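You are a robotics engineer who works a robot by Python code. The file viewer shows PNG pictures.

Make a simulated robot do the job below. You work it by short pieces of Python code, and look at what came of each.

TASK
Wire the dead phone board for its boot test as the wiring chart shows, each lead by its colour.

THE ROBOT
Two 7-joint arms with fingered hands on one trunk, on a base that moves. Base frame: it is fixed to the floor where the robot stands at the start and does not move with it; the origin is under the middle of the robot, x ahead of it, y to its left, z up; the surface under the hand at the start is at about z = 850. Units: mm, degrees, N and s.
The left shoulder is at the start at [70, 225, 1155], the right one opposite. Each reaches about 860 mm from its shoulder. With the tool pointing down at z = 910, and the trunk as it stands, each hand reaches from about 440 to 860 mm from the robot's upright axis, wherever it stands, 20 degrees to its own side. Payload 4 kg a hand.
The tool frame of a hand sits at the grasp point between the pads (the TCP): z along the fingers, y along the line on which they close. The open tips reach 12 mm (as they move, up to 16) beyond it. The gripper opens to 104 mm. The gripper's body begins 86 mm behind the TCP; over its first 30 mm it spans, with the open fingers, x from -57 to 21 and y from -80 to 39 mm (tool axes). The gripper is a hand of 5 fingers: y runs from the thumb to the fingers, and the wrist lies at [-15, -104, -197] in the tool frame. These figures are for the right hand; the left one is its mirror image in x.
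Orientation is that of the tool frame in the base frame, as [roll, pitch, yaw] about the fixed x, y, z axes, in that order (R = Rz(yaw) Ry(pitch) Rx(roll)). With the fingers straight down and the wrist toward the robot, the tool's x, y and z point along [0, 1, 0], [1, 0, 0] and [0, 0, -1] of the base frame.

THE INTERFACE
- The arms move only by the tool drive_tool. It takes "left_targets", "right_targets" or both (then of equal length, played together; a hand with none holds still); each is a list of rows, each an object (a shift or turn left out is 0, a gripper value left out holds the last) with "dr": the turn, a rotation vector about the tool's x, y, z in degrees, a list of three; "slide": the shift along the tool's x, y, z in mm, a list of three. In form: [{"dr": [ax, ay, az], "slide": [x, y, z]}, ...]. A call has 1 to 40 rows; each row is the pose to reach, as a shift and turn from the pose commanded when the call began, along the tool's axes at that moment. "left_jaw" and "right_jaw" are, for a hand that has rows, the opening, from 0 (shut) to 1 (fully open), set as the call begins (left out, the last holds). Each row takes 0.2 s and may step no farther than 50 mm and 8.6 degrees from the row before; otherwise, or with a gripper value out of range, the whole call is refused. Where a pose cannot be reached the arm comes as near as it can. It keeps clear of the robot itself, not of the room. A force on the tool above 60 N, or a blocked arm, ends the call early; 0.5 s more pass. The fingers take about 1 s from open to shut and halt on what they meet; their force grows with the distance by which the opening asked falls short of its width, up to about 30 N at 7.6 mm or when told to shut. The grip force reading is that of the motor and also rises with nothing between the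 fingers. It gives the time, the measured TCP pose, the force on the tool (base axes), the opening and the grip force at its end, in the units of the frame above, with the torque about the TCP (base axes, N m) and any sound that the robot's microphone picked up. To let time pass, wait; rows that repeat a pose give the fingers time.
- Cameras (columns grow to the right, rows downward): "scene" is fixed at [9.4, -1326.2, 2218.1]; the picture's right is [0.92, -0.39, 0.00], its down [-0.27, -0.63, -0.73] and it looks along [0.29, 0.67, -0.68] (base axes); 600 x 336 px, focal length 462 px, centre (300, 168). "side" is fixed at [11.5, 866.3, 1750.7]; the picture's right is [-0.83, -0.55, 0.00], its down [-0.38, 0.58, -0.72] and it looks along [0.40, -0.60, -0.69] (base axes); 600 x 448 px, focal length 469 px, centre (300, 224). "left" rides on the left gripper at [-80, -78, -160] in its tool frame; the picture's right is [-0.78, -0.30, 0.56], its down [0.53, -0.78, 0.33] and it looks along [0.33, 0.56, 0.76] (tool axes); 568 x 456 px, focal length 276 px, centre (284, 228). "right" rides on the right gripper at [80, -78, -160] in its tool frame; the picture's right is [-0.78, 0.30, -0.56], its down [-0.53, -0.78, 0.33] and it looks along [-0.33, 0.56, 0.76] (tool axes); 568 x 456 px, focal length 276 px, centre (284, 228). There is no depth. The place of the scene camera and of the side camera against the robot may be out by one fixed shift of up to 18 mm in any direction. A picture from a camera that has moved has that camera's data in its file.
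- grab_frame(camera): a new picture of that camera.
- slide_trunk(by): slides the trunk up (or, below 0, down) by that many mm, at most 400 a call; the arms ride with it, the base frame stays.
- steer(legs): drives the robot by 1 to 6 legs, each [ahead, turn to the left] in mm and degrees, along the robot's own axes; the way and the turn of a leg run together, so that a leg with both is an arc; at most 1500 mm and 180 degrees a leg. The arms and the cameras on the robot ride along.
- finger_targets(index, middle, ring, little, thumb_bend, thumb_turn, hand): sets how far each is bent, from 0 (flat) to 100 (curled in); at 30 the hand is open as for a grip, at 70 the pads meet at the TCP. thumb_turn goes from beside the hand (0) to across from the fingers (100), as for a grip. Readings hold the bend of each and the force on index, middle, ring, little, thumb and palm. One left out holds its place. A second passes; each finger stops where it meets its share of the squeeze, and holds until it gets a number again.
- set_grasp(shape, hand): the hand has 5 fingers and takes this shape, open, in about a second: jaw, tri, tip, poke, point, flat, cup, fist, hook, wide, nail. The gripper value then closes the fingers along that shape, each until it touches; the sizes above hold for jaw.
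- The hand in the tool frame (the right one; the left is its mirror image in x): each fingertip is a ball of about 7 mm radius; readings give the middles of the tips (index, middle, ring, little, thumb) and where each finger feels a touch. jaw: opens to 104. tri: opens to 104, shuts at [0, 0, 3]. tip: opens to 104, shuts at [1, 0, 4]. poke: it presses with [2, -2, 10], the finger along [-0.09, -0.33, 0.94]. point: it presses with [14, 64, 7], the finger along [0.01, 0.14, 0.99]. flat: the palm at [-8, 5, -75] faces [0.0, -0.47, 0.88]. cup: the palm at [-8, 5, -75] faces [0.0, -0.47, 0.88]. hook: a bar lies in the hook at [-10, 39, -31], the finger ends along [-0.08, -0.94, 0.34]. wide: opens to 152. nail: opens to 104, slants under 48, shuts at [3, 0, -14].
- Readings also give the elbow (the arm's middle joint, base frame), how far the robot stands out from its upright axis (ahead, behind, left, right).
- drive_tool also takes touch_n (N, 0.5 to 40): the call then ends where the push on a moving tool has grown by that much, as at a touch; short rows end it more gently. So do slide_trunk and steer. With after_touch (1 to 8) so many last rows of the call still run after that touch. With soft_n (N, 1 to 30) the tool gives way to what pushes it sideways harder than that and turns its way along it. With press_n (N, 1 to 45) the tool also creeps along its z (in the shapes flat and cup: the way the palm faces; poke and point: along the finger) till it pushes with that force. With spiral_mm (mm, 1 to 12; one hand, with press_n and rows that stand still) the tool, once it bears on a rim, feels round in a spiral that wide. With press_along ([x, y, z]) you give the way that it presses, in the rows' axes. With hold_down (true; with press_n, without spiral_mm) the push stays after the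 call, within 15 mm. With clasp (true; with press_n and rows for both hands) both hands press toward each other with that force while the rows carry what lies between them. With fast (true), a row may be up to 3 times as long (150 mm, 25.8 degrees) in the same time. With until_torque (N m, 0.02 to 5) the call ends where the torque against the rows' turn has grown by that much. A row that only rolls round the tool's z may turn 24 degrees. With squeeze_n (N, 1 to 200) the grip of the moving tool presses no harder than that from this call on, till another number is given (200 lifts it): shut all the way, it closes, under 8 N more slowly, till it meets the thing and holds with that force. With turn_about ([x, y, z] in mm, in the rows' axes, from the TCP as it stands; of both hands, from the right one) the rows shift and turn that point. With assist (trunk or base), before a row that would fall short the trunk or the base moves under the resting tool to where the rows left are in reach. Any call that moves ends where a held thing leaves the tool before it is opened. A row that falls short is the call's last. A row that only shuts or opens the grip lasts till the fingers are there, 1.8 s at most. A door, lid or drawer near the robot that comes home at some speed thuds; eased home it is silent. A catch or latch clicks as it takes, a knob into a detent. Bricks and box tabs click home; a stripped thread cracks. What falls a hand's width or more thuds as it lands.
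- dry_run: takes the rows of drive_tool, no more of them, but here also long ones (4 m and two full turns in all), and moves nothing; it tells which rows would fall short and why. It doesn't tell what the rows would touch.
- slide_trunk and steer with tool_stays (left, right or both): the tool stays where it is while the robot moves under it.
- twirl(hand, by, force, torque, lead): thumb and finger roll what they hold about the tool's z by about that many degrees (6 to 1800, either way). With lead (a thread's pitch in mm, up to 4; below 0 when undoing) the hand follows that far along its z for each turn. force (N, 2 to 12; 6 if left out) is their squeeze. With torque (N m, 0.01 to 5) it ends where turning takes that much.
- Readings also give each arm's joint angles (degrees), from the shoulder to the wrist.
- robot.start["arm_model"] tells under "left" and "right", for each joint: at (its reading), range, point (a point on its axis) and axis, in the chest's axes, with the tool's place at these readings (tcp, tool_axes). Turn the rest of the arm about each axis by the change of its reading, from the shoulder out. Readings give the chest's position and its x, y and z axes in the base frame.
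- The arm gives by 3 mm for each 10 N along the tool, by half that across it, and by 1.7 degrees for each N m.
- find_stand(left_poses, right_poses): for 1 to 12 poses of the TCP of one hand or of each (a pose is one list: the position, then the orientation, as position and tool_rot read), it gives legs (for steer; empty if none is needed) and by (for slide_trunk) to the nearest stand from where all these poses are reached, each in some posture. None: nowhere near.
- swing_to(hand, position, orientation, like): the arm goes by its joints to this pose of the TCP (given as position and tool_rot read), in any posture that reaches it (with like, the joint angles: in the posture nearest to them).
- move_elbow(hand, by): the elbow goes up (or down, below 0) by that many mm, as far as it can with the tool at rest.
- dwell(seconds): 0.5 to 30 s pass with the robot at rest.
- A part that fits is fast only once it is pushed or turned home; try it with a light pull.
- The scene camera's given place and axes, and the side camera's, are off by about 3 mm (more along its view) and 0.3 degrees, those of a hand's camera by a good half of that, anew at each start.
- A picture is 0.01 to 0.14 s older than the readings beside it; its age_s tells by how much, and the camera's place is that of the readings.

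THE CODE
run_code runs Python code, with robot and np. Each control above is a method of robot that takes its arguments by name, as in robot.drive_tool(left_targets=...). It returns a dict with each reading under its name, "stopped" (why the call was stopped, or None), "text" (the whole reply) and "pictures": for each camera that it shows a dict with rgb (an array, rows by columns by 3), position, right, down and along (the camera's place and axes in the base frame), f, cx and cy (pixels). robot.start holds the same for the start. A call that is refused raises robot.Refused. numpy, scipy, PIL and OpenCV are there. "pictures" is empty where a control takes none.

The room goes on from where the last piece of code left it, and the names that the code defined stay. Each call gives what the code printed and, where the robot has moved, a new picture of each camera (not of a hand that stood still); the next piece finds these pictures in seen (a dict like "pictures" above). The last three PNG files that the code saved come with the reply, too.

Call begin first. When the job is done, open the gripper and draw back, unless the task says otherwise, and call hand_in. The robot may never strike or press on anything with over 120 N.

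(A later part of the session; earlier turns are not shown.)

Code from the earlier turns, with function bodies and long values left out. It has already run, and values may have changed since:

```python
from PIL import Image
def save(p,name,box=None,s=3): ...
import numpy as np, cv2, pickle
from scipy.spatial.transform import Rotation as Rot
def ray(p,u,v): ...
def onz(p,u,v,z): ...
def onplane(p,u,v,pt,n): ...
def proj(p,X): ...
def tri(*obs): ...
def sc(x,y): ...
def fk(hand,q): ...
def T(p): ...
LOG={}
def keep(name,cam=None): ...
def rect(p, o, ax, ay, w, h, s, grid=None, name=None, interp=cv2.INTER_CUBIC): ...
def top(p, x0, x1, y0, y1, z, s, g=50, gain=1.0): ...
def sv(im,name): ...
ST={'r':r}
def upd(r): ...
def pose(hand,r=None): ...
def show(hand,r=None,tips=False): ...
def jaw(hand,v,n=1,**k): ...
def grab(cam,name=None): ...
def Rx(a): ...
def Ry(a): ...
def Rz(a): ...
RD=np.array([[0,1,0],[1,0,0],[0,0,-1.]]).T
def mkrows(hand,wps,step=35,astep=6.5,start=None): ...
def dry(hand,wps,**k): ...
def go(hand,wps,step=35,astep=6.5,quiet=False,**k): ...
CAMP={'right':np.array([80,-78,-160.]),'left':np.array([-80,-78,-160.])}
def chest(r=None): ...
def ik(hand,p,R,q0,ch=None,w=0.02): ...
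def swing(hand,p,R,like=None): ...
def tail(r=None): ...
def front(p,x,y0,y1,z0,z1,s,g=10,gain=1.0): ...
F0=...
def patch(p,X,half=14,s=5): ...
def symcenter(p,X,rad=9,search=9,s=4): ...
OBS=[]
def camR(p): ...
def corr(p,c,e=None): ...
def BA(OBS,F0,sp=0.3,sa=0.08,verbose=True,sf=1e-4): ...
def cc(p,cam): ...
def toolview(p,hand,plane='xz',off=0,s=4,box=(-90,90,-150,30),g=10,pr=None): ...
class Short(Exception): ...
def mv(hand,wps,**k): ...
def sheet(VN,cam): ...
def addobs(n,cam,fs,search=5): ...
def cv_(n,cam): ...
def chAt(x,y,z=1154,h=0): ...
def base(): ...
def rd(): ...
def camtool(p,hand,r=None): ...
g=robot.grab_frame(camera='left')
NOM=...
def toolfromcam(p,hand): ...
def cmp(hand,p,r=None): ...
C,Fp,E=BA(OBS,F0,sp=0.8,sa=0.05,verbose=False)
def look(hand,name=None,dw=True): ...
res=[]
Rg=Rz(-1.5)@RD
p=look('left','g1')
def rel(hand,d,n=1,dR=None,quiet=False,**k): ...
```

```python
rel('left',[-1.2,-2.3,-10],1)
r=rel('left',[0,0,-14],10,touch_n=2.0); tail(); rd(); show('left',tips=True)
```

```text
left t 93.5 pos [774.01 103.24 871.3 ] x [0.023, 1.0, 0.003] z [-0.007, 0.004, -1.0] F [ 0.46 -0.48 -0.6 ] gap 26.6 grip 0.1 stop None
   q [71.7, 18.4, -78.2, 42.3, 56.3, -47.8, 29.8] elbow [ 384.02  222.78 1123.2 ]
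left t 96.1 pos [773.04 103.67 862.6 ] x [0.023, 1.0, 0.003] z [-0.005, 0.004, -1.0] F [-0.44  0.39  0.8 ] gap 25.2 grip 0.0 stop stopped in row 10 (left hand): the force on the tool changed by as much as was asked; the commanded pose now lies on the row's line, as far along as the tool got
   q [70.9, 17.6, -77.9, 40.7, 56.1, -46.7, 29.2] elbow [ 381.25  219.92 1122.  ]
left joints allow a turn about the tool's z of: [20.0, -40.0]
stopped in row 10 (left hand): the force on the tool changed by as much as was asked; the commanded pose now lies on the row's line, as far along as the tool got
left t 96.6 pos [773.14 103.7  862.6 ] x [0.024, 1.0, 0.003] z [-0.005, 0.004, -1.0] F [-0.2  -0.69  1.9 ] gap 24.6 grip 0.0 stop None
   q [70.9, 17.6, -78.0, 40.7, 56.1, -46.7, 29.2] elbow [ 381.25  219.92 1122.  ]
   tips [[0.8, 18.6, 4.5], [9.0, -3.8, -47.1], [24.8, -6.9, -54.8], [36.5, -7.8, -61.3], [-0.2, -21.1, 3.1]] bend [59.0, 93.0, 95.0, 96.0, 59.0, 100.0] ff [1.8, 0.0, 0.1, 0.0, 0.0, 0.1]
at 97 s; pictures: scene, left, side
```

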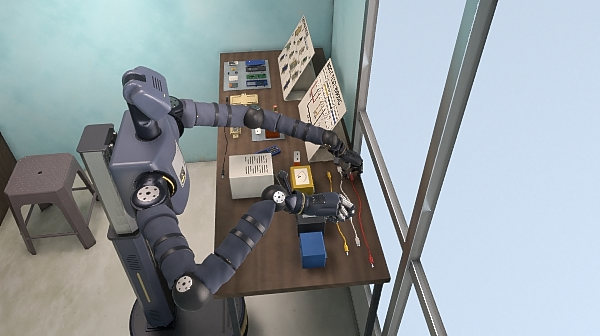

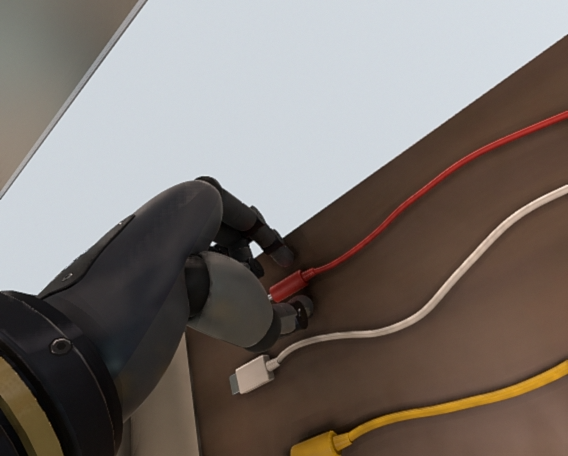

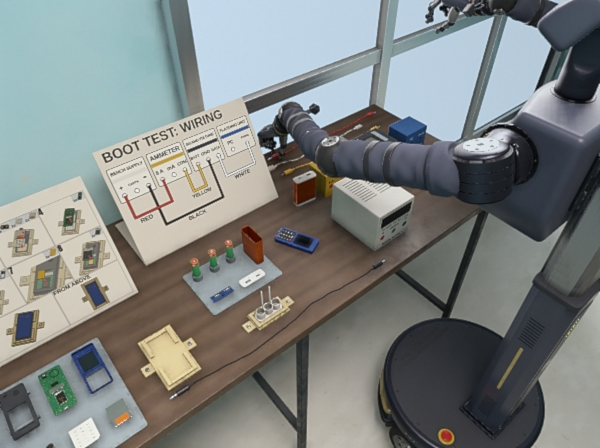

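```python
rel('left',[0,0,0.5],1,quiet=True)
r=jaw('left',0,squeeze_n=20); show('left',tips=True); print(r['text'])
p=look('left','g2')
rel('left',[0,0,16],3); p2=look('left','g3'); show('left',tips=True)
sv(np.hstack([np.array(Image.fromarray(q['rgb'][220:340,220:360]).resize((700,600),Image.LANCZOS)) for q in (p,p2)]),'a.png')
```

```text
left t 97.8 pos [773.87 102.36 862.7 ] x [0.024, 1.0, 0.003] z [-0.005, 0.004, -1.0] F [1.4  0.23 2.7 ] gap 4.7 grip 2.7 stop None
   q [71.0, 17.5, -77.9, 40.6, 56.1, -46.7, 29.2] elbow [ 379.11  220.41 1117.3 ]
   tips [[-0.5, 13.2, 4.8], [9.0, -3.8, -47.1], [24.8, -6.9, -54.8], [36.5, -7.8, -61.3], [0.3, -10.5, 3.6]] bend [63.0, 93.0, 95.0, 96.0, 69.0, 100.0] ff [3.4, 0.1, 0.1, 0.0, 1.2, 0.0]
t: 97.8
left_position: [769.3, -132.4, 862.7]
left_tool_rot: [-179.7, -0.2, 71.3]
left_wrist_force: [1.4, -0.2, 2.7]
left_mean force: [0.4, -0.12, 1.22]
left_moment: [-0.06, -0.04, 0.02]
left_finger_gap: 4.7
left_grip_force: 2.7
left_shape: tip
left_bend: [63.0, 93.0, 95.0, 96.0, 69.0, 100.0]
left_finger forces: [3.4, 0.1, 0.1, 0.0, 1.2, 0.0]
left_fingertips: [[-0.5, 13.2, 4.8], [9.0, -3.8, -47.1], [24.8, -6.9, -54.8], [36.5, -7.8, -61.3], [0.3, -10.5, 3.6]]
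left_touch: [[-2.7, 12.7, 11.2], -, -, -, [-0.7, -3.5, 5.8]]
left_joint angles: [71.0, 17.5, -77.9, 40.6, 56.1, -46.7, 29.2]
left_elbow: [427.5, 97.7, 1117.3]
right_position: [474.1, -563.1, 1200.6]
right_tool_rot: [149.6, 0.0, 73.0]
right_wrist_force: [-0.5, -0.3, -0.5]
right_mean force: [-0.22, -0.03, 0.13]
right_moment: [0.02, -0.02, 0.0]
right_finger_gap: 27.1
right_grip_force: 0.0
right_shape: tri
right_bend: [60.0, 60.0, 95.0, 96.0, 59.0, 100.0]
right_finger forces: [0.1, 0.0, 0.1, 0.0, 0.0, 0.0]
right_fingertips: [[8.9, 20.0, 4.3], [-10.1, 20.1, 3.8], [-23.5, -8.6, -55.7], [-35.9, -7.9, -61.6], [0.5, -21.5, 2.9]]
right_joint angles: [90.3, 69.5, -71.8, 114.8, 47.6, -60.0, 53.2]
right_elbow: [21.0, -651.0, 1224.9]
left joints allow a turn about the tool's z of: [20.0, -40.0]
trunk travel left (down, up): [-714.0, 226.0]
robot x, y, heading: [-18.0, -85.7, -17.0]
stands out: [809.0, 270.0, 376.0, 600.0]
chest position: [-17.0, -86.6, 1219.9]
chest axes: [[0.9555, -0.2951, 0.0001], [0.2951, 0.9555, 0.0002], [-0.0002, -0.0002, 1.0]]
left t 99.5 pos [773.29 103.23 876.7 ] x [0.024, 1.0, 0.003] z [-0.007, 0.004, -1.0] F [-0.19 -0.06 -0.1 ] gap 4.7 grip 19.8 stop None
   q [71.9, 18.7, -77.5, 43.0, 56.0, -48.7, 29.7] elbow [ 383.03  228.33 1125.8 ]
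left t 100.0 pos [773.35 103.35 876.7 ] x [0.024, 1.0, 0.003] z [-0.007, 0.004, -1.0] F [ 0.6   0.08 -0.2 ] gap 4.6 grip 20.0 stop None
   q [71.9, 18.7, -77.5, 43.0, 56.0, -48.7, 29.7] elbow [ 383.03  228.33 1125.8 ]
   tips [[-0.7, 11.3, 3.6], [7.5, -2.1, -59.0], [25.8, -4.9, -64.3], [37.1, -6.9, -70.4], [0.1, -9.2, 3.0]] bend [66.0, 100.0, 100.0, 100.0, 69.0, 100.0] ff [17.5, 0.1, 0.0, 0.0, 17.2, 0.0]
at 100 s; pictures: scene, left, side, a.png
```

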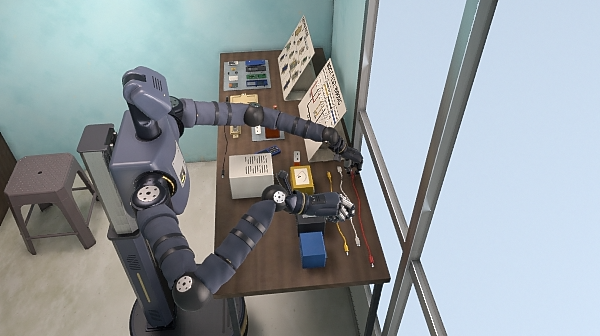

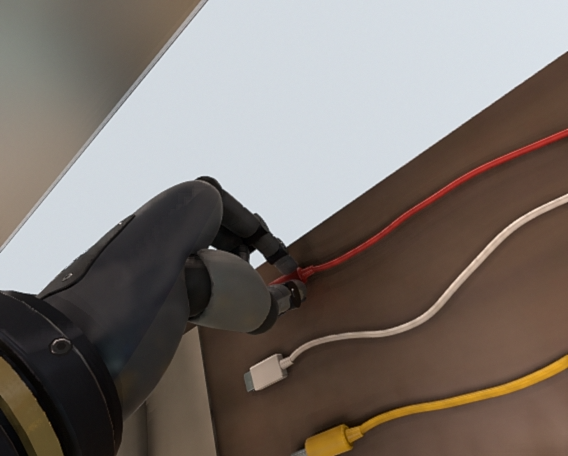

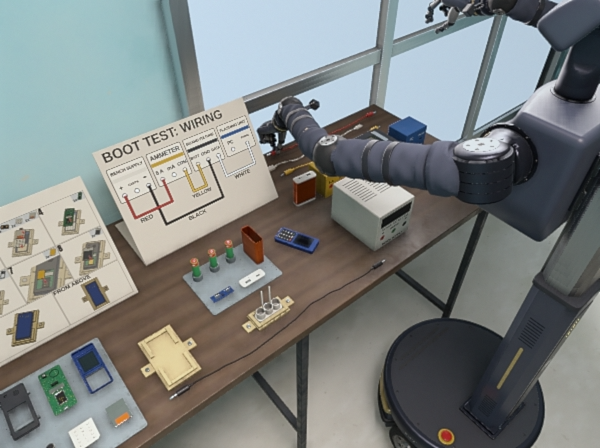

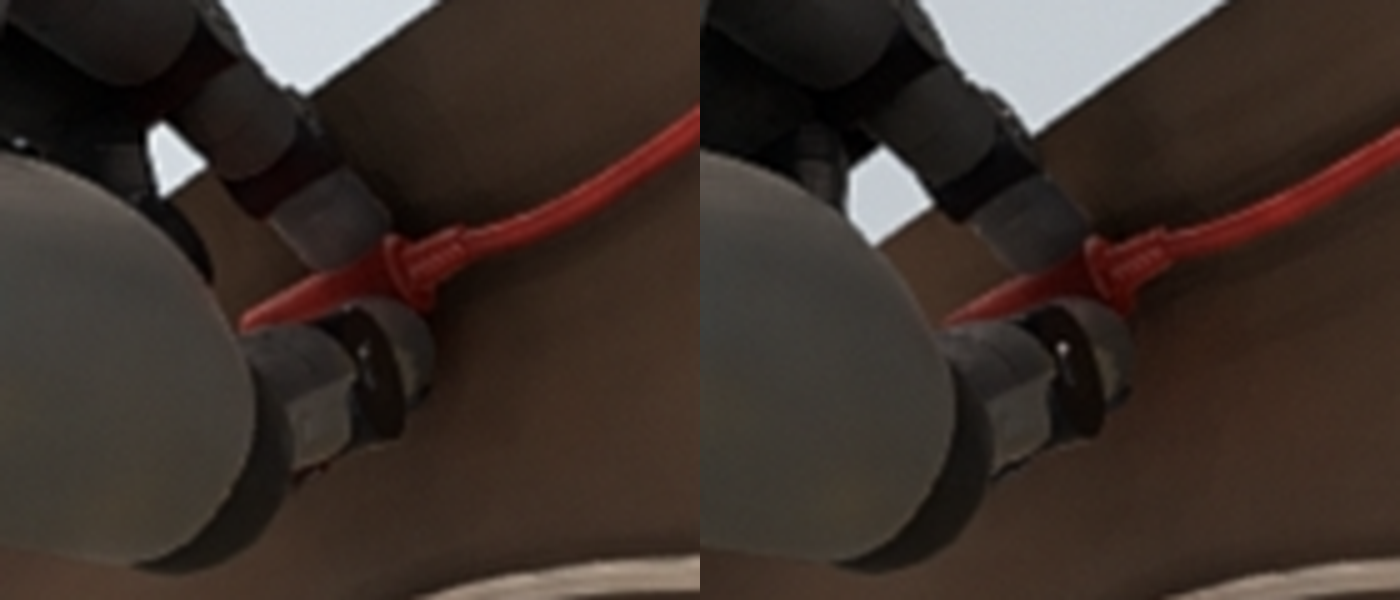

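```python
mv('right',[([520,-430,1200],Ry(-30)@RD)])
mv('left',[([772,70,980],Ry(-8)@RD),([770,-20,1120],Ry(-25)@RD),([768,-110,1240],Ry(-38)@RD)],step=15)
show('left',tips=True)
```

```text
right t 101.9 pos [ 519.58 -430.67 1200.5 ] x [-0.005, 1.0, 0.0] z [0.502, 0.003, -0.865] F [ 0.15 -0.48  0.1 ] gap 27.1 grip 0.2 stop None
   q [89.6, 88.4, -67.5, 131.1, 55.8, -58.9, 52.0] elbow [ 109.47 -643.35 1228.3 ]
   err [-0.42 -0.67  0.5 ] [ 0.  -0.1  0.3]
left t 108.0 pos [ 766.77  -72.25 1196.5 ] x [0.003, 1.0, -0.003] z [0.549, -0.005, -0.836] F [ 0.44 -0.07 -0.7 ] gap 0.0 grip 13.3 stop stopped in row 29 (left hand): the held thing left the tool; the commanded pose is now the measured one
   q [90.6, 12.9, -75.4, 73.5, 24.9, -68.0, 64.9] elbow [ 402.56  194.2  1230.4 ]
   err [ -1.23  37.75 -43.5 ] [-0.19  4.7  -0.21]
left t 108.0 pos [ 766.77  -72.25 1196.5 ] x [0.003, 1.0, -0.003] z [0.549, -0.005, -0.836] F [ 0.44 -0.07 -0.7 ] gap 0.0 grip 13.3 stop stopped in row 29 (left hand): the held thing left the tool; the commanded pose is now the measured one
   q [90.6, 12.9, -75.4, 73.5, 24.9, -68.0, 64.9] elbow [ 402.56  194.2  1230.4 ]
   tips [[-0.5, 7.8, 5.3], [8.3, -4.3, -47.9], [25.7, -7.2, -55.9], [35.9, -7.8, -61.7], [0.3, -5.9, 2.8]] bend [67.0, 93.0, 95.0, 96.0, 70.0, 100.0] ff [0.0, 0.0, 0.0, 0.0, 0.1, 0.0]
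at 108 s; pictures: scene, right, left, side
```

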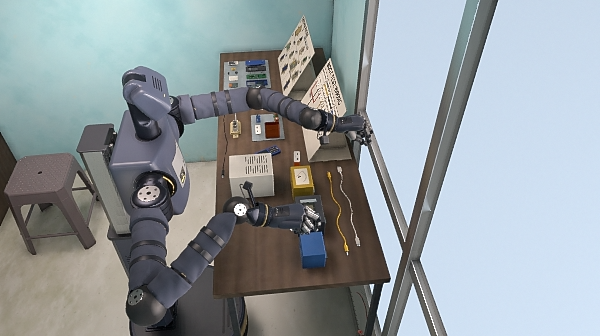

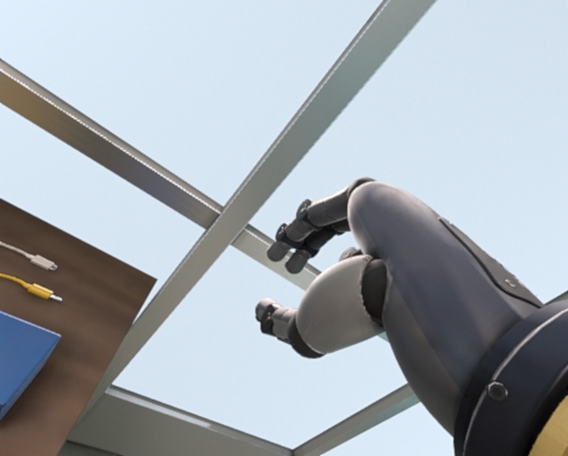

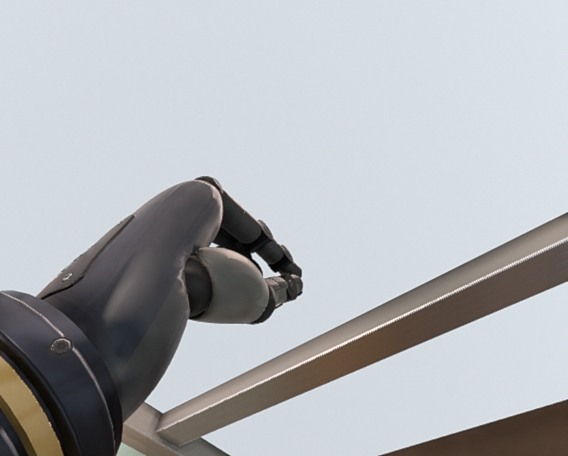

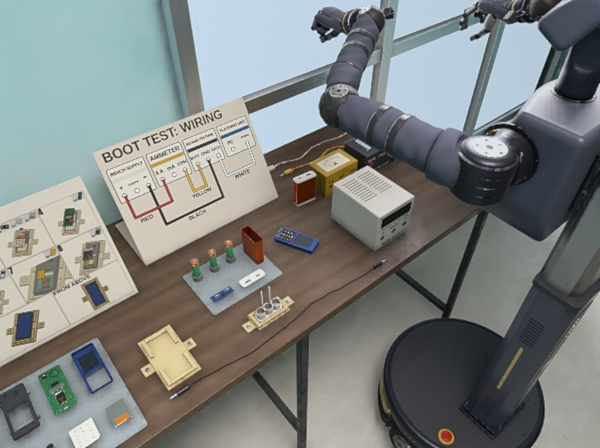

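```python
print(ST['r']['text'])
keep('s9')
save(LOG['s9_scene'],'a.png',(280,220,460,336),7)
save(LOG['s9_side'],'b.png',(300,200,600,448),4)
```

```text
t: 108.0
left_position: [710.6, -297.0, 1196.5]
left_tool_rot: [146.7, 0.2, 72.5]
left_wrist_force: [0.4, -0.2, -0.7]
left_moment: [0.02, -0.01, 0.02]
left_finger_gap: 0.0
left_grip_force: 13.3
left_shape: tip
left_bend: [67.0, 93.0, 95.0, 96.0, 70.0, 100.0]
left_finger forces: [0.0, 0.0, 0.0, 0.0, 0.1, 0.0]
left_fingertips: [[-0.5, 7.8, 5.3], [8.3, -4.3, -47.9], [25.7, -7.2, -55.9], [35.9, -7.8, -61.7], [0.3, -5.9, 2.8]]
left_joint angles: [90.6, 12.9, -75.4, 73.5, 24.9, -68.0, 64.9]
left_elbow: [442.1, 65.7, 1230.4]
right_position: [369.2, -565.3, 1201.5]
right_tool_rot: [149.9, 0.0, 73.0]
right_wrist_force: [1.1, -0.4, 0.3]
right_moment: [-0.01, 0.01, -0.02]
right_finger_gap: 27.1
right_grip_force: 0.0
right_shape: tri
right_bend: [60.0, 60.0, 95.0, 96.0, 59.0, 100.0]
right_finger forces: [0.0, 0.0, 0.0, 0.0, 0.0, 0.1]
right_fingertips: [[8.9, 20.0, 4.3], [-10.1, 20.1, 3.8], [-23.5, -8.6, -55.7], [-35.9, -7.9, -61.6], [0.5, -21.5, 2.9]]
right_joint angles: [89.1, 88.4, -67.1, 131.1, 55.7, -58.8, 52.1]
right_elbow: [-86.8, -646.8, 1228.3]
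left joints allow a turn about the tool's z of: [100.0, -70.0]
trunk travel left (down, up): [-715.0, 225.0]
robot x, y, heading: [-18.0, -85.7, -17.0]
stands out: [782.0, 270.0, 355.0, 622.0]
chest position: [-16.5, -84.8, 1219.3]
chest axes: [[0.9555, -0.2951, -0.0004], [0.2951, 0.9555, -0.0006], [0.0006, 0.0004, 1.0]]
heard: thud
stopped in row 29 (left hand): the held thing left the tool; the commanded pose is now the measured one
at 108 s; pictures: a.png, b.png
```

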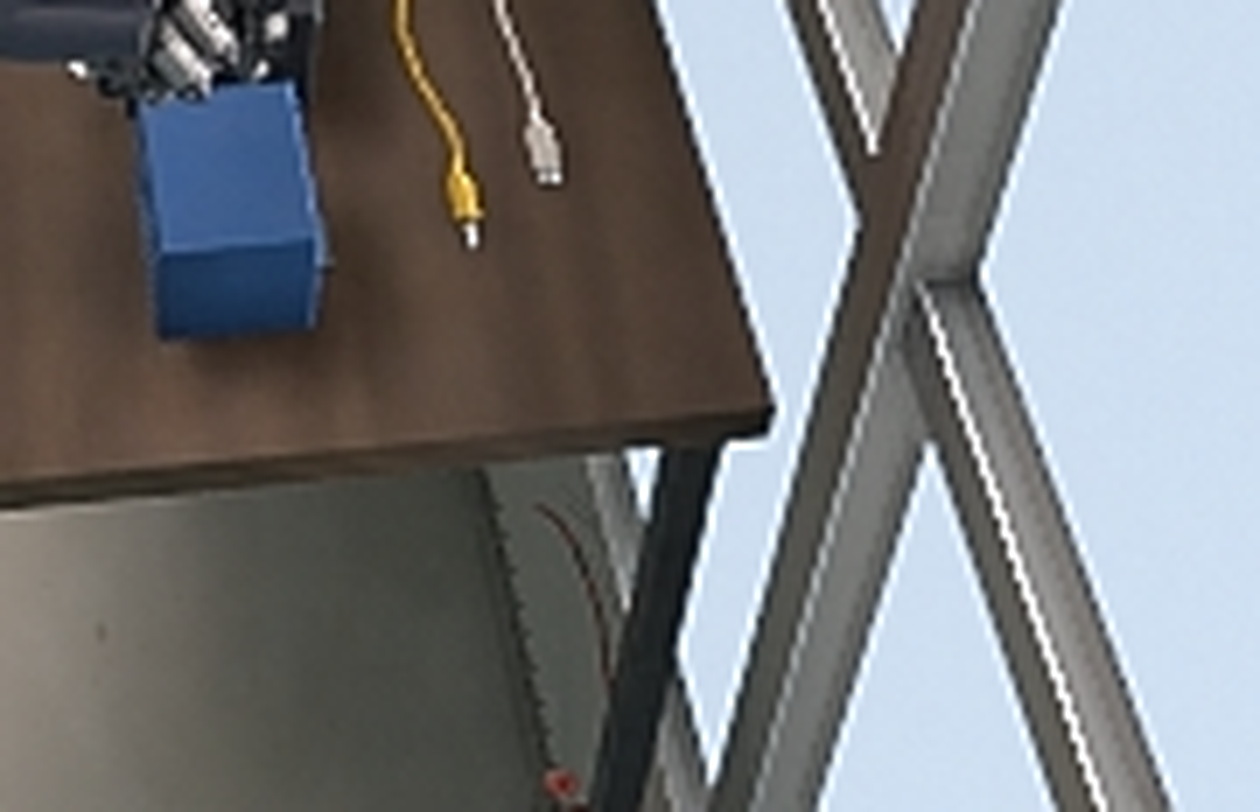

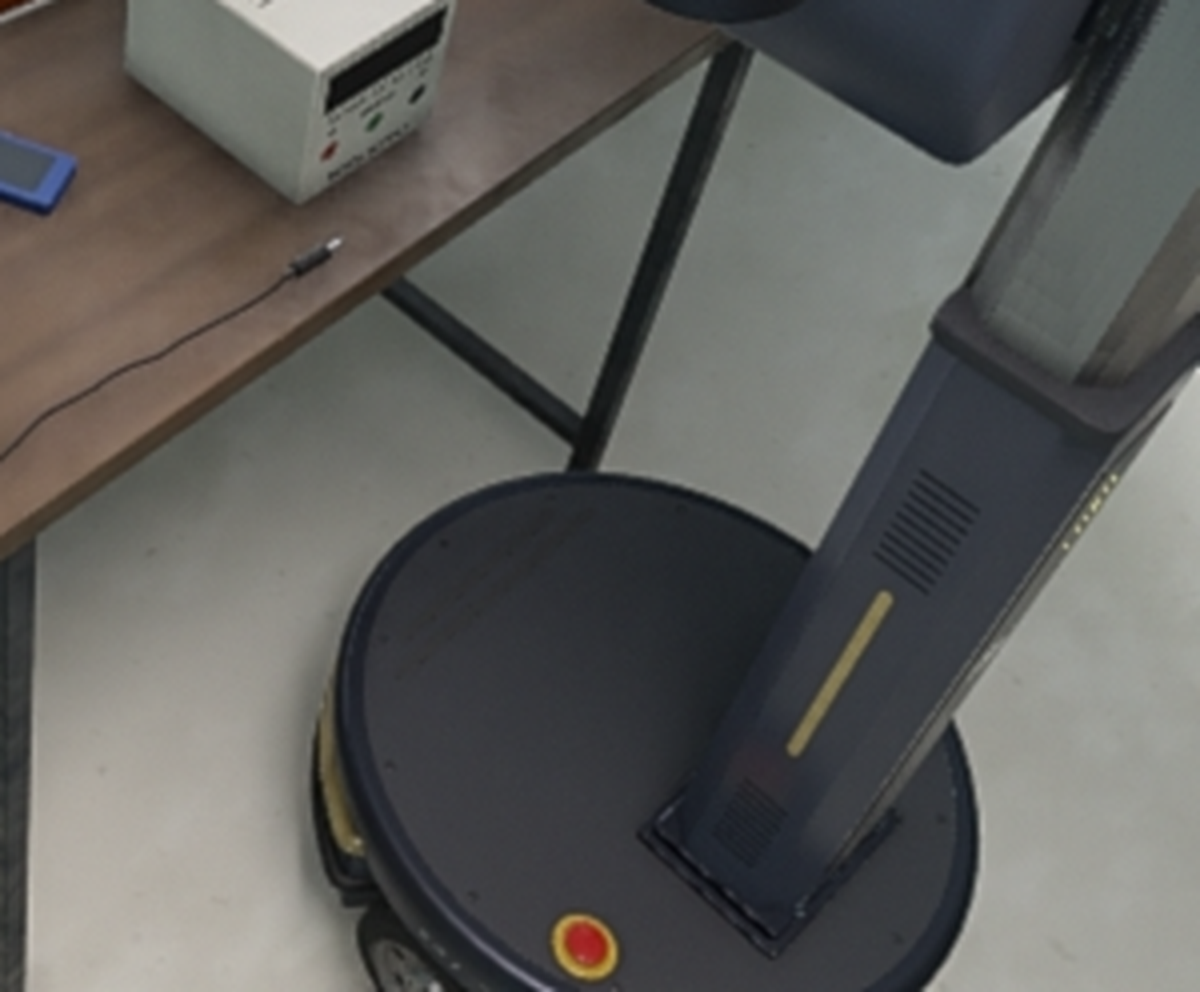

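```python
s9=LOG['s9_scene']
def z7(x,y): return (280+x/7,220+y/7)
print('plug',onz(s9,*z7(560,783),6))
print('wall foot',onz(s9,*z7(483,480),0),onz(s9,*z7(545,770),0))
Xw=onz(s9,*z7(545,770),0)[0]
for xy in [(538,508),(580,560),(605,640),(607,690)]:
    print('cable floor',onz(s9,*z7(*xy),3),'on wall',onplane(s9,*z7(*xy),[Xw-3,0,0],[1,0,0]))
print('sill',[onplane(s9,*z7(*xy),[Xw,0,0],[1,0,0]) for xy in [(588,460),(615,600),(680,800)]])
print('rear leg',onplane(s9,*z7(690,445),[0,-369,0],[0,1,0]),onplane(s9,*z7(620,800),[0,-369,0],[0,1,0]))
ims=[grab('scene')['rgb'].astype(float) for i in range(4)]
m=np.mean(ims,0); m=np.clip(255*(m/255)**0.6,0,255).astype(np.uint8)
Image.fromarray(m[280:336,335:400]).resize((65*16,56*16),Image.BICUBIC).save('a.png')
save(LOG['s7_side'],'b.png',(380,0,600,260),4)
save(LOG['s3_right'],'c.png',None,2)
```

```text
plug [ 822.12 -160.37    6.  ]
wall foot [812.44  97.07   0.  ] [ 814.33 -146.35    0.  ]
cable floor [850.01  66.32   3.  ] on wall [811.33 -48.85 194.85]
cable floor [873.46  18.39   3.  ] on wall [ 811.33 -151.    295.74]
cable floor [878.68 -49.9    3.  ] on wall [ 811.33 -221.86  316.88]
cable floor [871.77 -90.21   3.  ] on wall [ 811.33 -241.6   288.83]
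sill [array([ 814.33, -125.33,  375.34]), array([ 814.33, -218.19,  359.31]), array([ 814.33, -378.98,  408.95])]
rear leg [ 779.15 -369.    775.41] [ 781.74 -369.    395.94]
at 111 s; pictures: a.png, b.png, c.png
```

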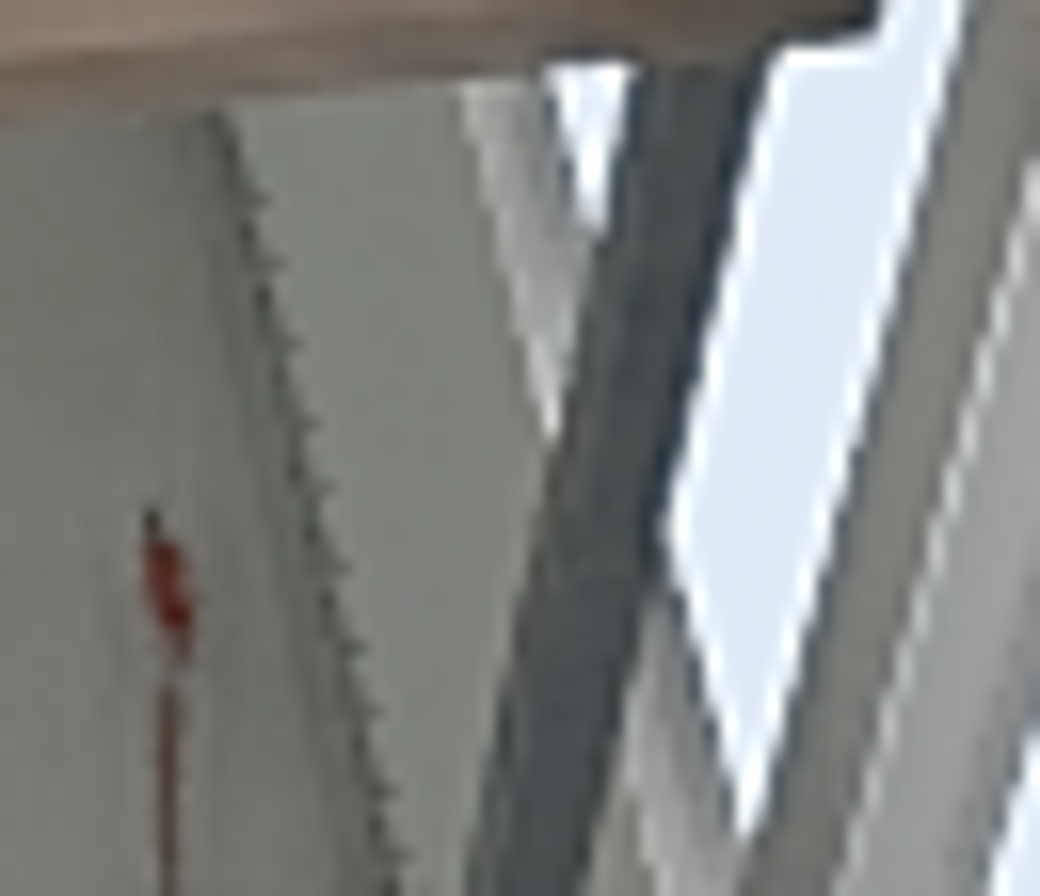

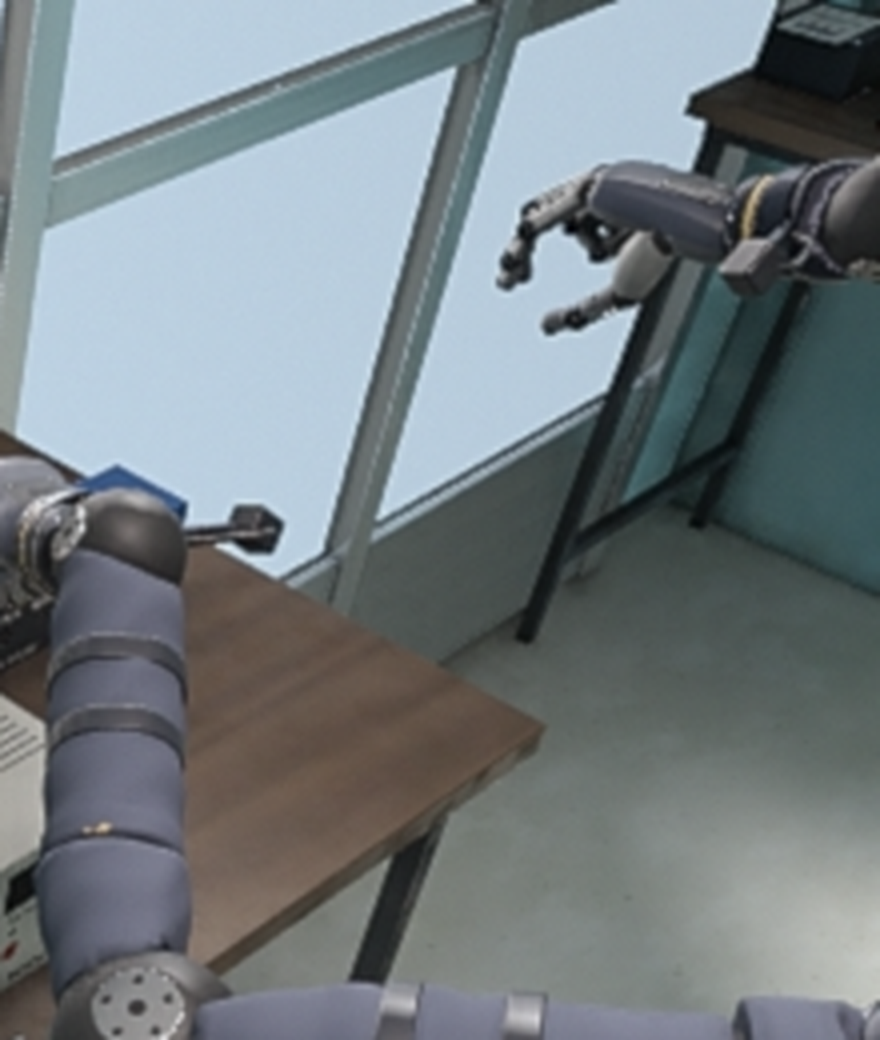

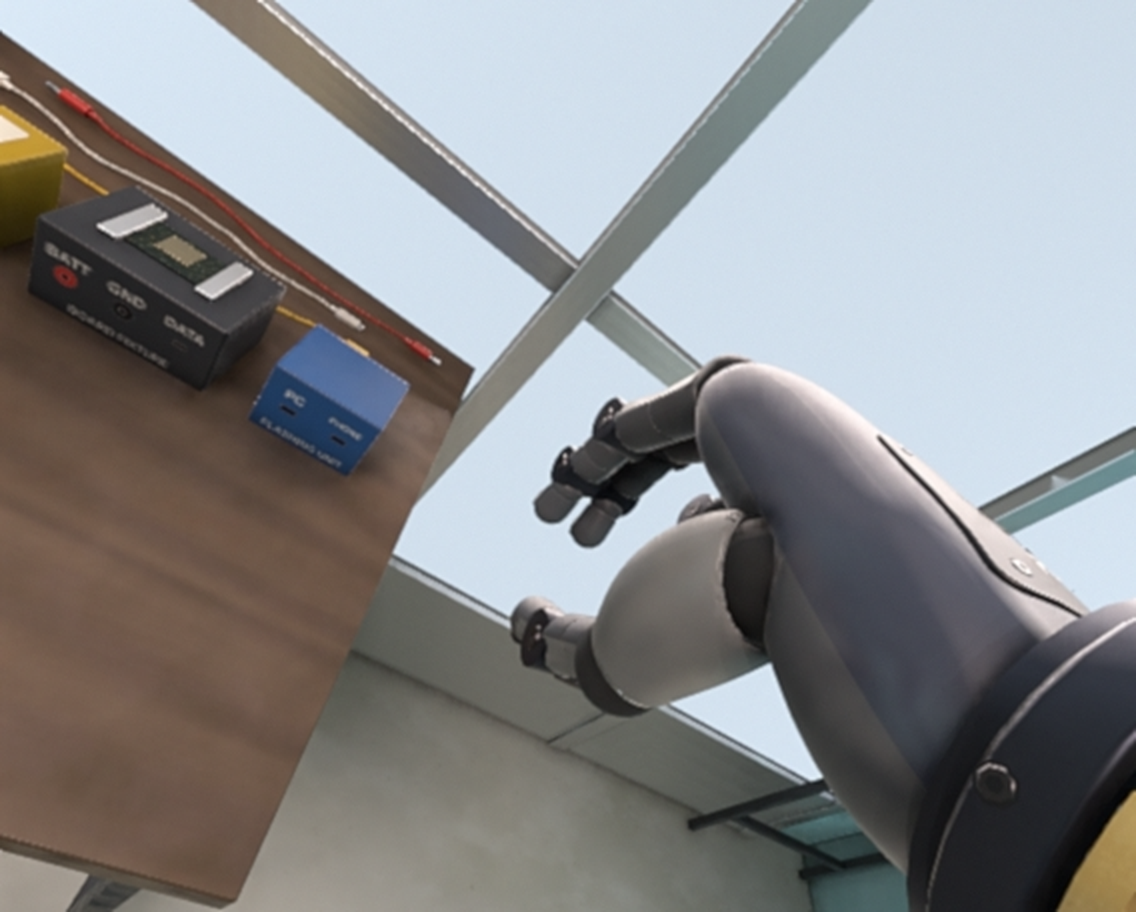

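```python
ps=grab('scene','s10_scene')
print('plug',onz(ps,345.3,316.3,6),'cable',onz(ps,345.6,335,2))
def intool(p,hand):
    P_,R_=toolfromcam(p,hand); q=cc(p,hand); q=dict(q)
    q['position']=R_.T@(q['position']-P_)
    for k in ['right','down','along']: q[k]=R_.T@q[k]
    return q
def draw_plug(im,p,c,a,box,s,col=(0,255,0),L=26,rad=6,pin=16):
    # c = centre of rear face, a = axis
    a=np.array(a,float);a/=np.linalg.norm(a); u=np.cross(a,[0.1,0.2,1]);u/=np.linalg.norm(u);v=np.cross(a,u)
    th=np.linspace(0,2*np.pi,40)
    def px(X): return ((proj(p,X)-np.array(box[:2]))*s).round().astype(np.int32)
    for t,r_ in [(0,rad),(L,rad),(-9,3),(L+pin,1.2),(L,2)]:
        cv2.polylines(im,[px(np.array(c)+a*t+r_*(np.outer(np.cos(th),u)+np.outer(np.sin(th),v)))],True,col,1)
    cv2.polylines(im,[px(np.array([np.array(c)-9*a,np.array(c)+(L+pin)*a]))],False,col,1)
def crop(p,box,s,gam=1.5):
    im=np.array(Image.fromarray(p['rgb']).crop(box).resize((int((box[2]-box[0])*s),int((box[3]-box[1])*s)),Image.BICUBIC))
    return np.clip(255*(im/255.)**(1/gam),0,255).astype(np.uint8)
q=intool(LOG['g3'],'left'); box=(255,240,335,320)
for xx in (-5,-7,-9): print(onplane(q,301.6,274.2,[xx,0,0],[1,0,0]))
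im=crop(q,box,10); draw_plug(im,q,onplane(q,301.6,274.2,[-7,0,0],[1,0,0]),[1,0,0],box,10)
for X in ([-0.7,11.3,3.6],[0.1,-9.2,3.0]):
    uv=((proj(q,np.array(X))-np.array(box[:2]))*10).astype(int); d=np.linalg.norm(np.array(X)-q['position'])
    cv2.circle(im,tuple(int(v) for v in uv),int(7*276.4/d*10),(255,255,0),1)
sv(im,'a.png')
```

```text
plug [762.66 -67.83   6.  ] cable [ 747.05 -167.6     2.  ]
[-5.    4.31  9.25]
[-7.    2.13  4.7 ]
[-9.   -0.04  0.16]
at 111 s; pictures: a.png
```

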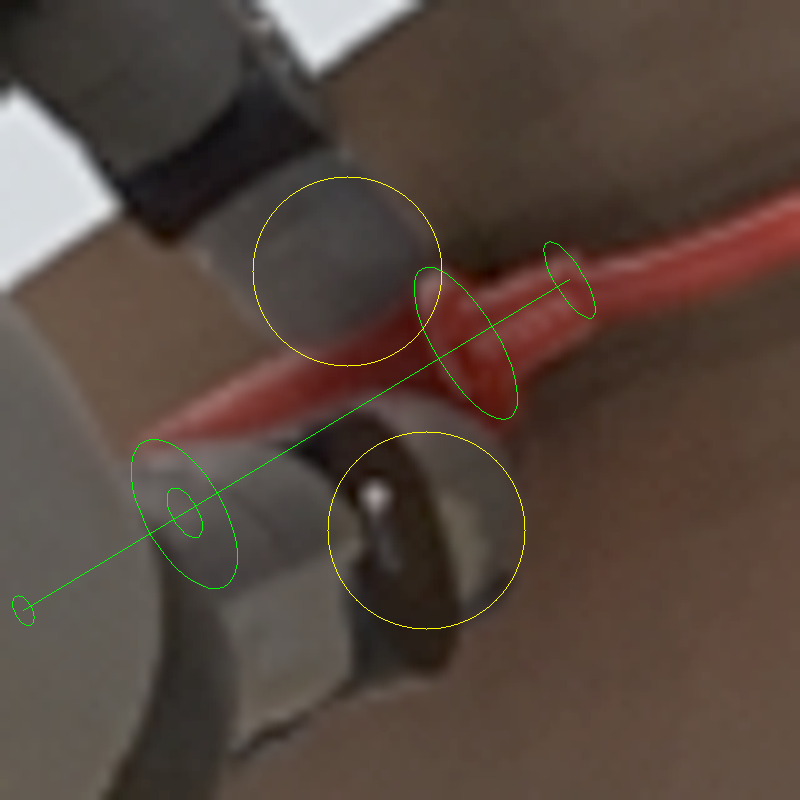

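```python
mv('left',[([720,60,1050],Ry(-10)@RD),([682,131,900],RD)])
upd(robot.set_grasp(shape='nail',hand='left')); jaw('left',0.22)
mv('left',[([682,131,868],RD)])
p=look('left','y1'); show('left',tips=True); print(p['tool'][0])
sv(top(p,650,720,90,170,858.5,8,5,1.4),'a.png')
```

```text
left t 113.4 pos [678.57 130.91 899.1 ] x [-0.0, 1.0, -0.002] z [-0.002, -0.002, -1.0] F [-0.35  0.1   0.  ] gap 0.0 grip 20.1 stop None
   q [68.4, 39.5, -77.8, 81.4, 46.9, -58.9, 49.2] elbow [ 329.7   333.64 1124.8 ]
   err [-3.43 -0.09 -0.9 ] [-0.1  0.1 -0. ]
left t 117.6 pos [681.9  129.64 868.2 ] x [0.002, 1.0, -0.002] z [-0.002, -0.002, -1.0] F [-0.2   0.98 -0.2 ] gap 23.4 grip 0.1 stop None
   q [65.7, 37.8, -78.2, 77.8, 44.9, -55.5, 49.1] elbow [ 326.61  323.04 1111.8 ]
   err [-0.1  -1.36  0.2 ] [-0.1  0.1 -0.1]
left t 118.1 pos [681.99 129.67 868.3 ] x [0.002, 1.0, -0.002] z [-0.002, -0.002, -1.0] F [-0.57  0.14 -0.1 ] gap 23.4 grip 0.1 stop None
   q [65.7, 37.8, -78.2, 77.8, 44.9, -55.5, 49.2] elbow [ 326.61  323.04 1111.8 ]
   tips [[-3.1, 19.8, -14.0], [7.8, -3.9, -47.1], [24.4, -7.8, -55.7], [37.3, -8.2, -60.7], [-1.8, -18.5, -14.9]] bend [72.0, 93.0, 95.0, 96.0, 50.0, 100.0] ff [0.1, 0.1, 0.1, 0.0, 0.0, 0.1]
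[682.51 130.31 868.6 ]
at 118 s; pictures: scene, left, side, a.png
```

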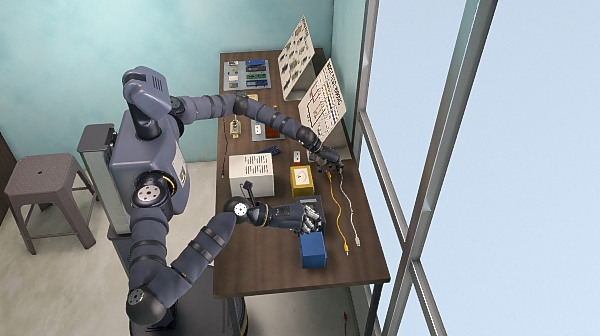

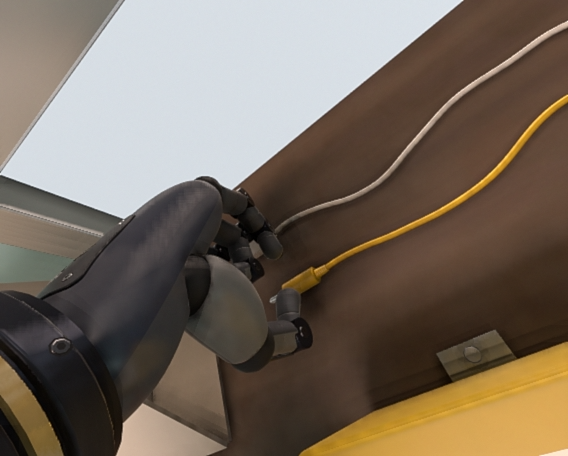

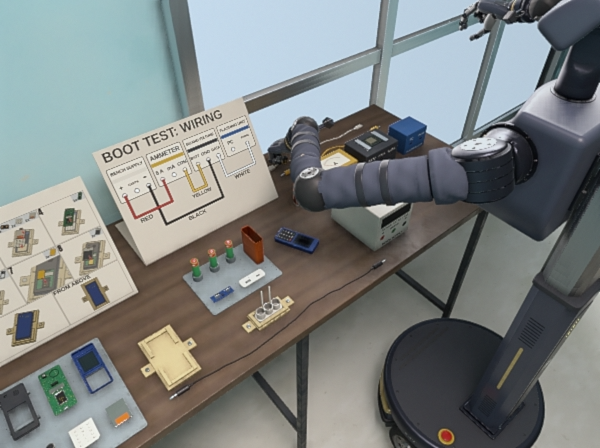

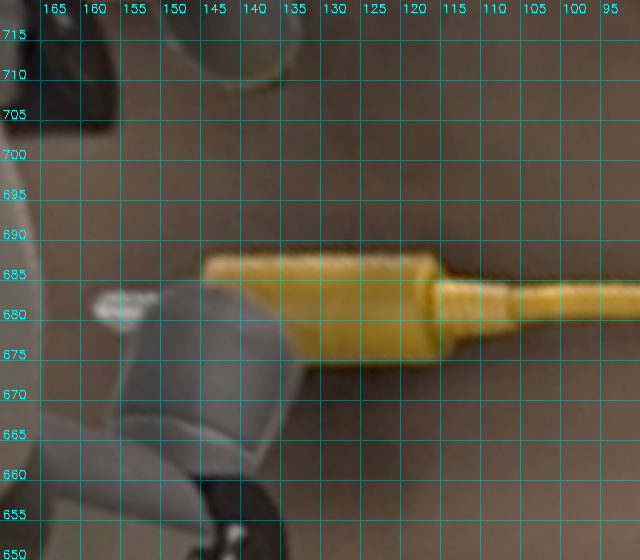

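```python
rel('left',[-0.5,1,-15],2)
r=rel('left',[0,0,-14],10,touch_n=2.0); rd(); show('left',tips=True); print(ST['r'].get('left_touch'))
r=jaw('left',0,n=8,squeeze_n=5,press_n=3); show('left',tips=True); print(ST['r'].get('left_touch'))
IM=[]
def snap(hand,box,s=5,lab=''):
    p=grab(hand); im=crop(p,box,s); cv2.putText(im,lab+' t=%g'%ST['r']['t'],(3,14),0,0.5,(0,255,0),1); IM.append(im); return p
def gs(hand):
    r=ST['r']; t=r[hand+'_fingertips']; print('t',r['t'],'gap',r[hand+'_finger_gap'],'grip',r[hand+'_grip_force'],'ff',r[hand+'_finger forces'],'tips',t[0],t[1],t[4],'touch',r.get(hand+'_touch'),r['stopped'])
BX=(250,230,340,320)
snap('left',BX,4,'closed')
rel('left',[0,0,10],2,quiet=True); gs('left'); snap('left',BX,4,'lift')
for i in range(2):
    upd(robot.dwell(seconds=8)); gs('left'); snap('left',BX,4)
sv(np.hstack(IM),'a.png')
```

```text
left t 119.0 pos [682.29 132.07 853.2 ] x [0.002, 1.0, -0.002] z [-0.002, -0.002, -1.0] F [ 0.28 -0.23 -0.4 ] gap 23.4 grip 0.0 stop None
   q [64.2, 37.3, -78.3, 76.5, 43.8, -53.8, 49.3] elbow [ 326.24  323.24 1102.7 ]
left t 121.5 pos [683.97 130.71 843.1 ] x [0.002, 1.0, -0.002] z [-0.0, -0.002, -1.0] F [0.29 0.41 1.6 ] gap 22.7 grip 0.1 stop stopped in row 10 (left hand): the force on the tool changed by as much as was asked; the commanded pose now lies on the row's line, as far along as the tool got
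   q [64.6, 36.6, -80.0, 75.0, 43.9, -52.3, 50.0] elbow [ 329.11  321.41 1102.8 ]
left t 122.0 pos [683.78 130.65 843.4 ] x [0.002, 1.0, -0.002] z [-0.0, -0.002, -1.0] F [ 1.32 -0.53  1.5 ] gap 22.3 grip 0.0 stop None
   q [64.6, 36.6, -80.0, 75.1, 43.8, -52.3, 50.1] elbow [ 329.11  321.41 1102.8 ]
   tips [[-2.1, 18.3, -13.0], [7.8, -3.9, -47.1], [24.4, -7.8, -55.7], [37.3, -8.2, -60.7], [-2.0, -20.0, -15.0]] bend [72.0, 93.0, 95.0, 96.0, 50.0, 100.0] ff [2.2, 0.1, 0.0, 0.1, 0.0, 0.0]
[[-6.3, 12.9, -6.4], None, None, None, None]
left t 124.6 pos [682.72 129.69 842.8 ] x [0.002, 1.0, -0.003] z [-0.0, -0.003, -1.0] F [-0.07 -0.13  2.4 ] gap 7.1 grip 4.5 stop None
   q [64.4, 36.6, -79.9, 75.1, 43.8, -52.2, 50.1] elbow [ 328.04  320.13 1098.6 ]
   tips [[-3.9, 8.7, -13.4], [7.9, -2.7, -57.1], [25.0, -6.2, -63.7], [37.3, -6.0, -68.9], [-3.7, -13.3, -14.6]] bend [75.0, 100.0, 100.0, 100.0, 50.0, 100.0] ff [7.7, 0.0, 0.0, 0.0, 5.0, 0.0]
[[-4.3, 7.1, -11.9], None, None, None, [-3.5, -7.4, -13.8]]
t 125.4 gap 7.0 grip 5.1 ff [4.4, 0.0, 0.1, 0.1, 4.2, 0.1] tips [-2.9, 8.8, -14.3] [7.9, -2.7, -57.1] [-3.7, -13.3, -14.6] touch [[-3.0, 3.7, -13.0], None, None, None, [-3.2, -6.7, -13.8]] None
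t 133.4 gap 7.9 grip 5.1 ff [4.8, 0.0, 0.0, 0.0, 4.9, 0.1] tips [-4.1, 8.8, -14.2] [7.9, -2.7, -57.1] [-3.7, -13.3, -14.6] touch [[-4.3, 3.8, -14.1], None, None, None, [-2.7, -6.6, -14.3]] None
t 141.4 gap 6.9 grip 5.0 ff [4.2, 0.1, 0.0, 0.0, 4.1, 0.0] tips [-4.1, 8.8, -14.2] [7.9, -2.7, -57.1] [-3.7, -13.3, -14.6] touch [[-4.3, 4.2, -13.4], None, None, None, [-3.4, -6.4, -13.8]] None
at 141 s; pictures: scene, left, side, a.png
```

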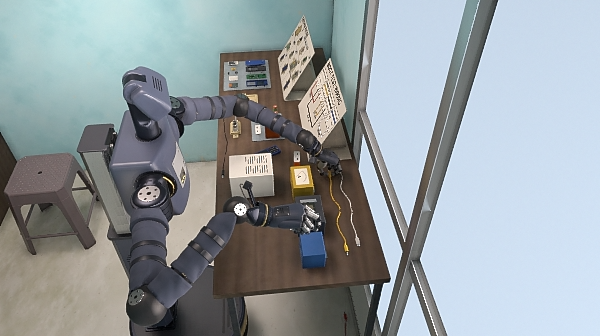

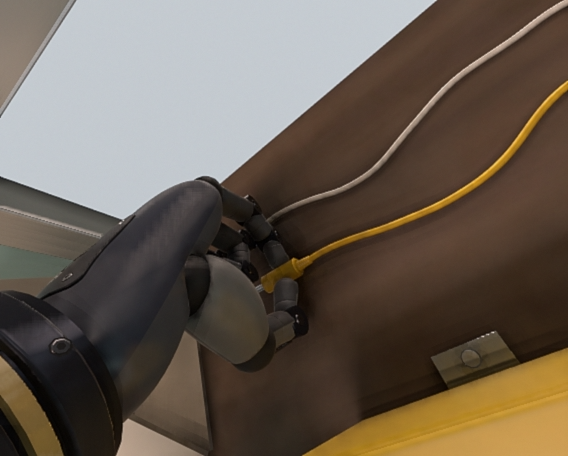

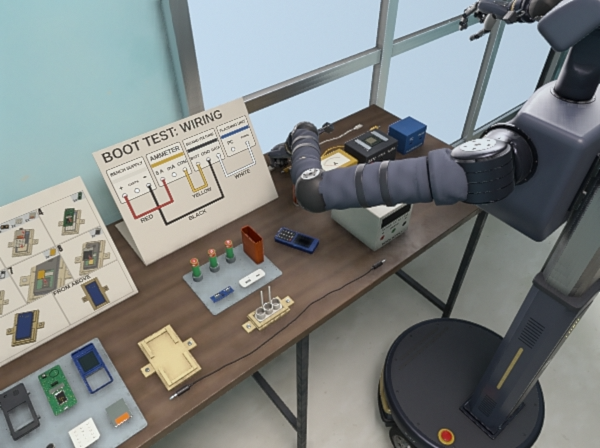

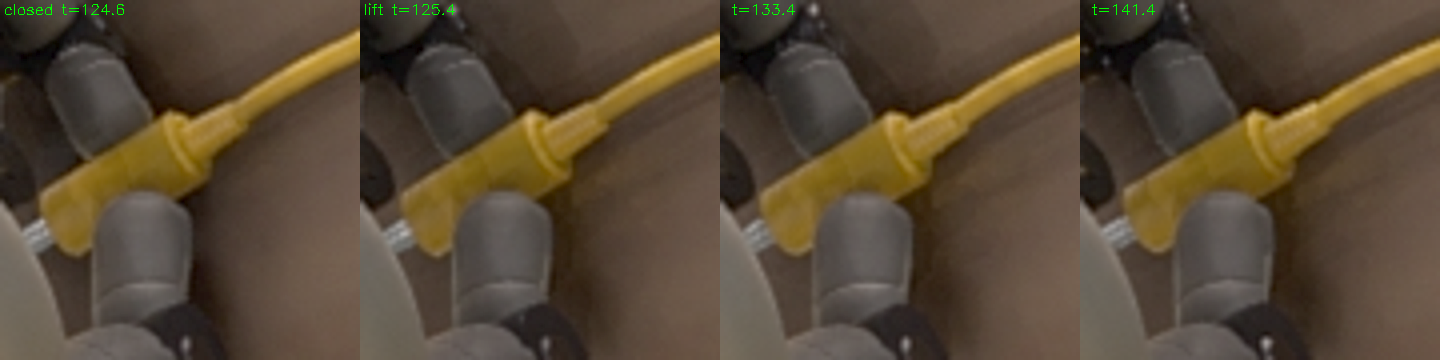

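```python
IM=[]
rel('left',[0,0,-5],1,quiet=True)
snap('left',BX,4,'5N')
for sq in (12,20):
    jaw('left',0,squeeze_n=sq); gs('left')
    for i in range(3):
        upd(robot.dwell(seconds=6)); gs('left')
    snap('left',BX,4,'%dN'%sq)
sv(np.hstack(IM),'a.png')
```

```text
t 142.7 gap 6.3 grip 11.7 ff [9.5, 0.0, 0.1, 0.0, 9.4, 0.0] tips [-3.8, 8.2, -14.6] [7.9, -2.7, -58.2] [-3.7, -13.3, -14.6] touch [[-4.0, 4.3, -14.0], None, None, None, [-2.8, -7.2, -14.0]] None
t 148.8 gap 5.7 grip 11.7 ff [11.6, 0.0, 0.0, 0.1, 10.9, 0.0] tips [-3.8, 8.2, -14.6] [8.2, -3.3, -59.1] [-3.7, -12.5, -15.2] touch [[-3.7, 4.1, -12.9], None, None, None, [-3.1, -8.4, -14.1]] None
t 154.8 gap 5.7 grip 12.4 ff [11.7, 0.1, 0.1, 0.0, 11.5, 0.1] tips [-3.8, 8.2, -14.6] [8.2, -3.3, -59.1] [-2.7, -13.4, -14.9] touch [[-2.8, 4.4, -12.8], None, None, None, [-2.2, -8.1, -14.3]] None
t 160.8 gap 5.7 grip 11.7 ff [11.8, 0.0, 0.0, 0.1, 11.3, 0.1] tips [-3.8, 8.2, -14.6] [8.2, -3.3, -59.1] [-2.7, -13.4, -14.9] touch [[-3.4, 4.4, -13.5], None, None, None, [-3.3, -8.3, -13.8]] None
t 161.4 gap 5.1 grip 20.1 ff [18.2, 0.0, 0.1, 0.0, 17.4, 0.0] tips [-3.8, 8.2, -14.6] [8.2, -3.3, -59.1] [-1.4, -12.3, -14.5] touch [[-2.7, 3.2, -12.3], None, None, None, [-1.7, -7.6, -13.8]] None
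t 167.4 gap 5.2 grip 20.7 ff [18.3, 0.1, 0.0, 0.0, 17.9, 0.1] tips [-5.0, 7.6, -14.2] [8.2, -3.3, -59.1] [-3.5, -12.8, -15.3] touch [[-4.6, 4.0, -13.8], None, None, None, [-3.6, -7.9, -14.0]] None
t 173.4 gap 5.1 grip 19.8 ff [18.5, 0.1, 0.0, 0.0, 18.2, 0.0] tips [-3.9, 8.4, -14.3] [8.2, -3.3, -59.1] [-3.3, -11.8, -14.9] touch [[-4.7, 2.7, -12.4], None, None, None, [-2.8, -8.4, -13.8]] None
t 179.4 gap 4.6 grip 20.0 ff [17.5, 0.0, 0.0, 0.0, 17.3, 0.0] tips [-3.9, 8.4, -14.3] [8.2, -3.3, -59.1] [-3.3, -11.8, -14.9] touch [[-4.3, 3.7, -13.3], None, None, None, [-3.0, -7.3, -13.6]] None
at 179 s; pictures: scene, left, side, a.png
```

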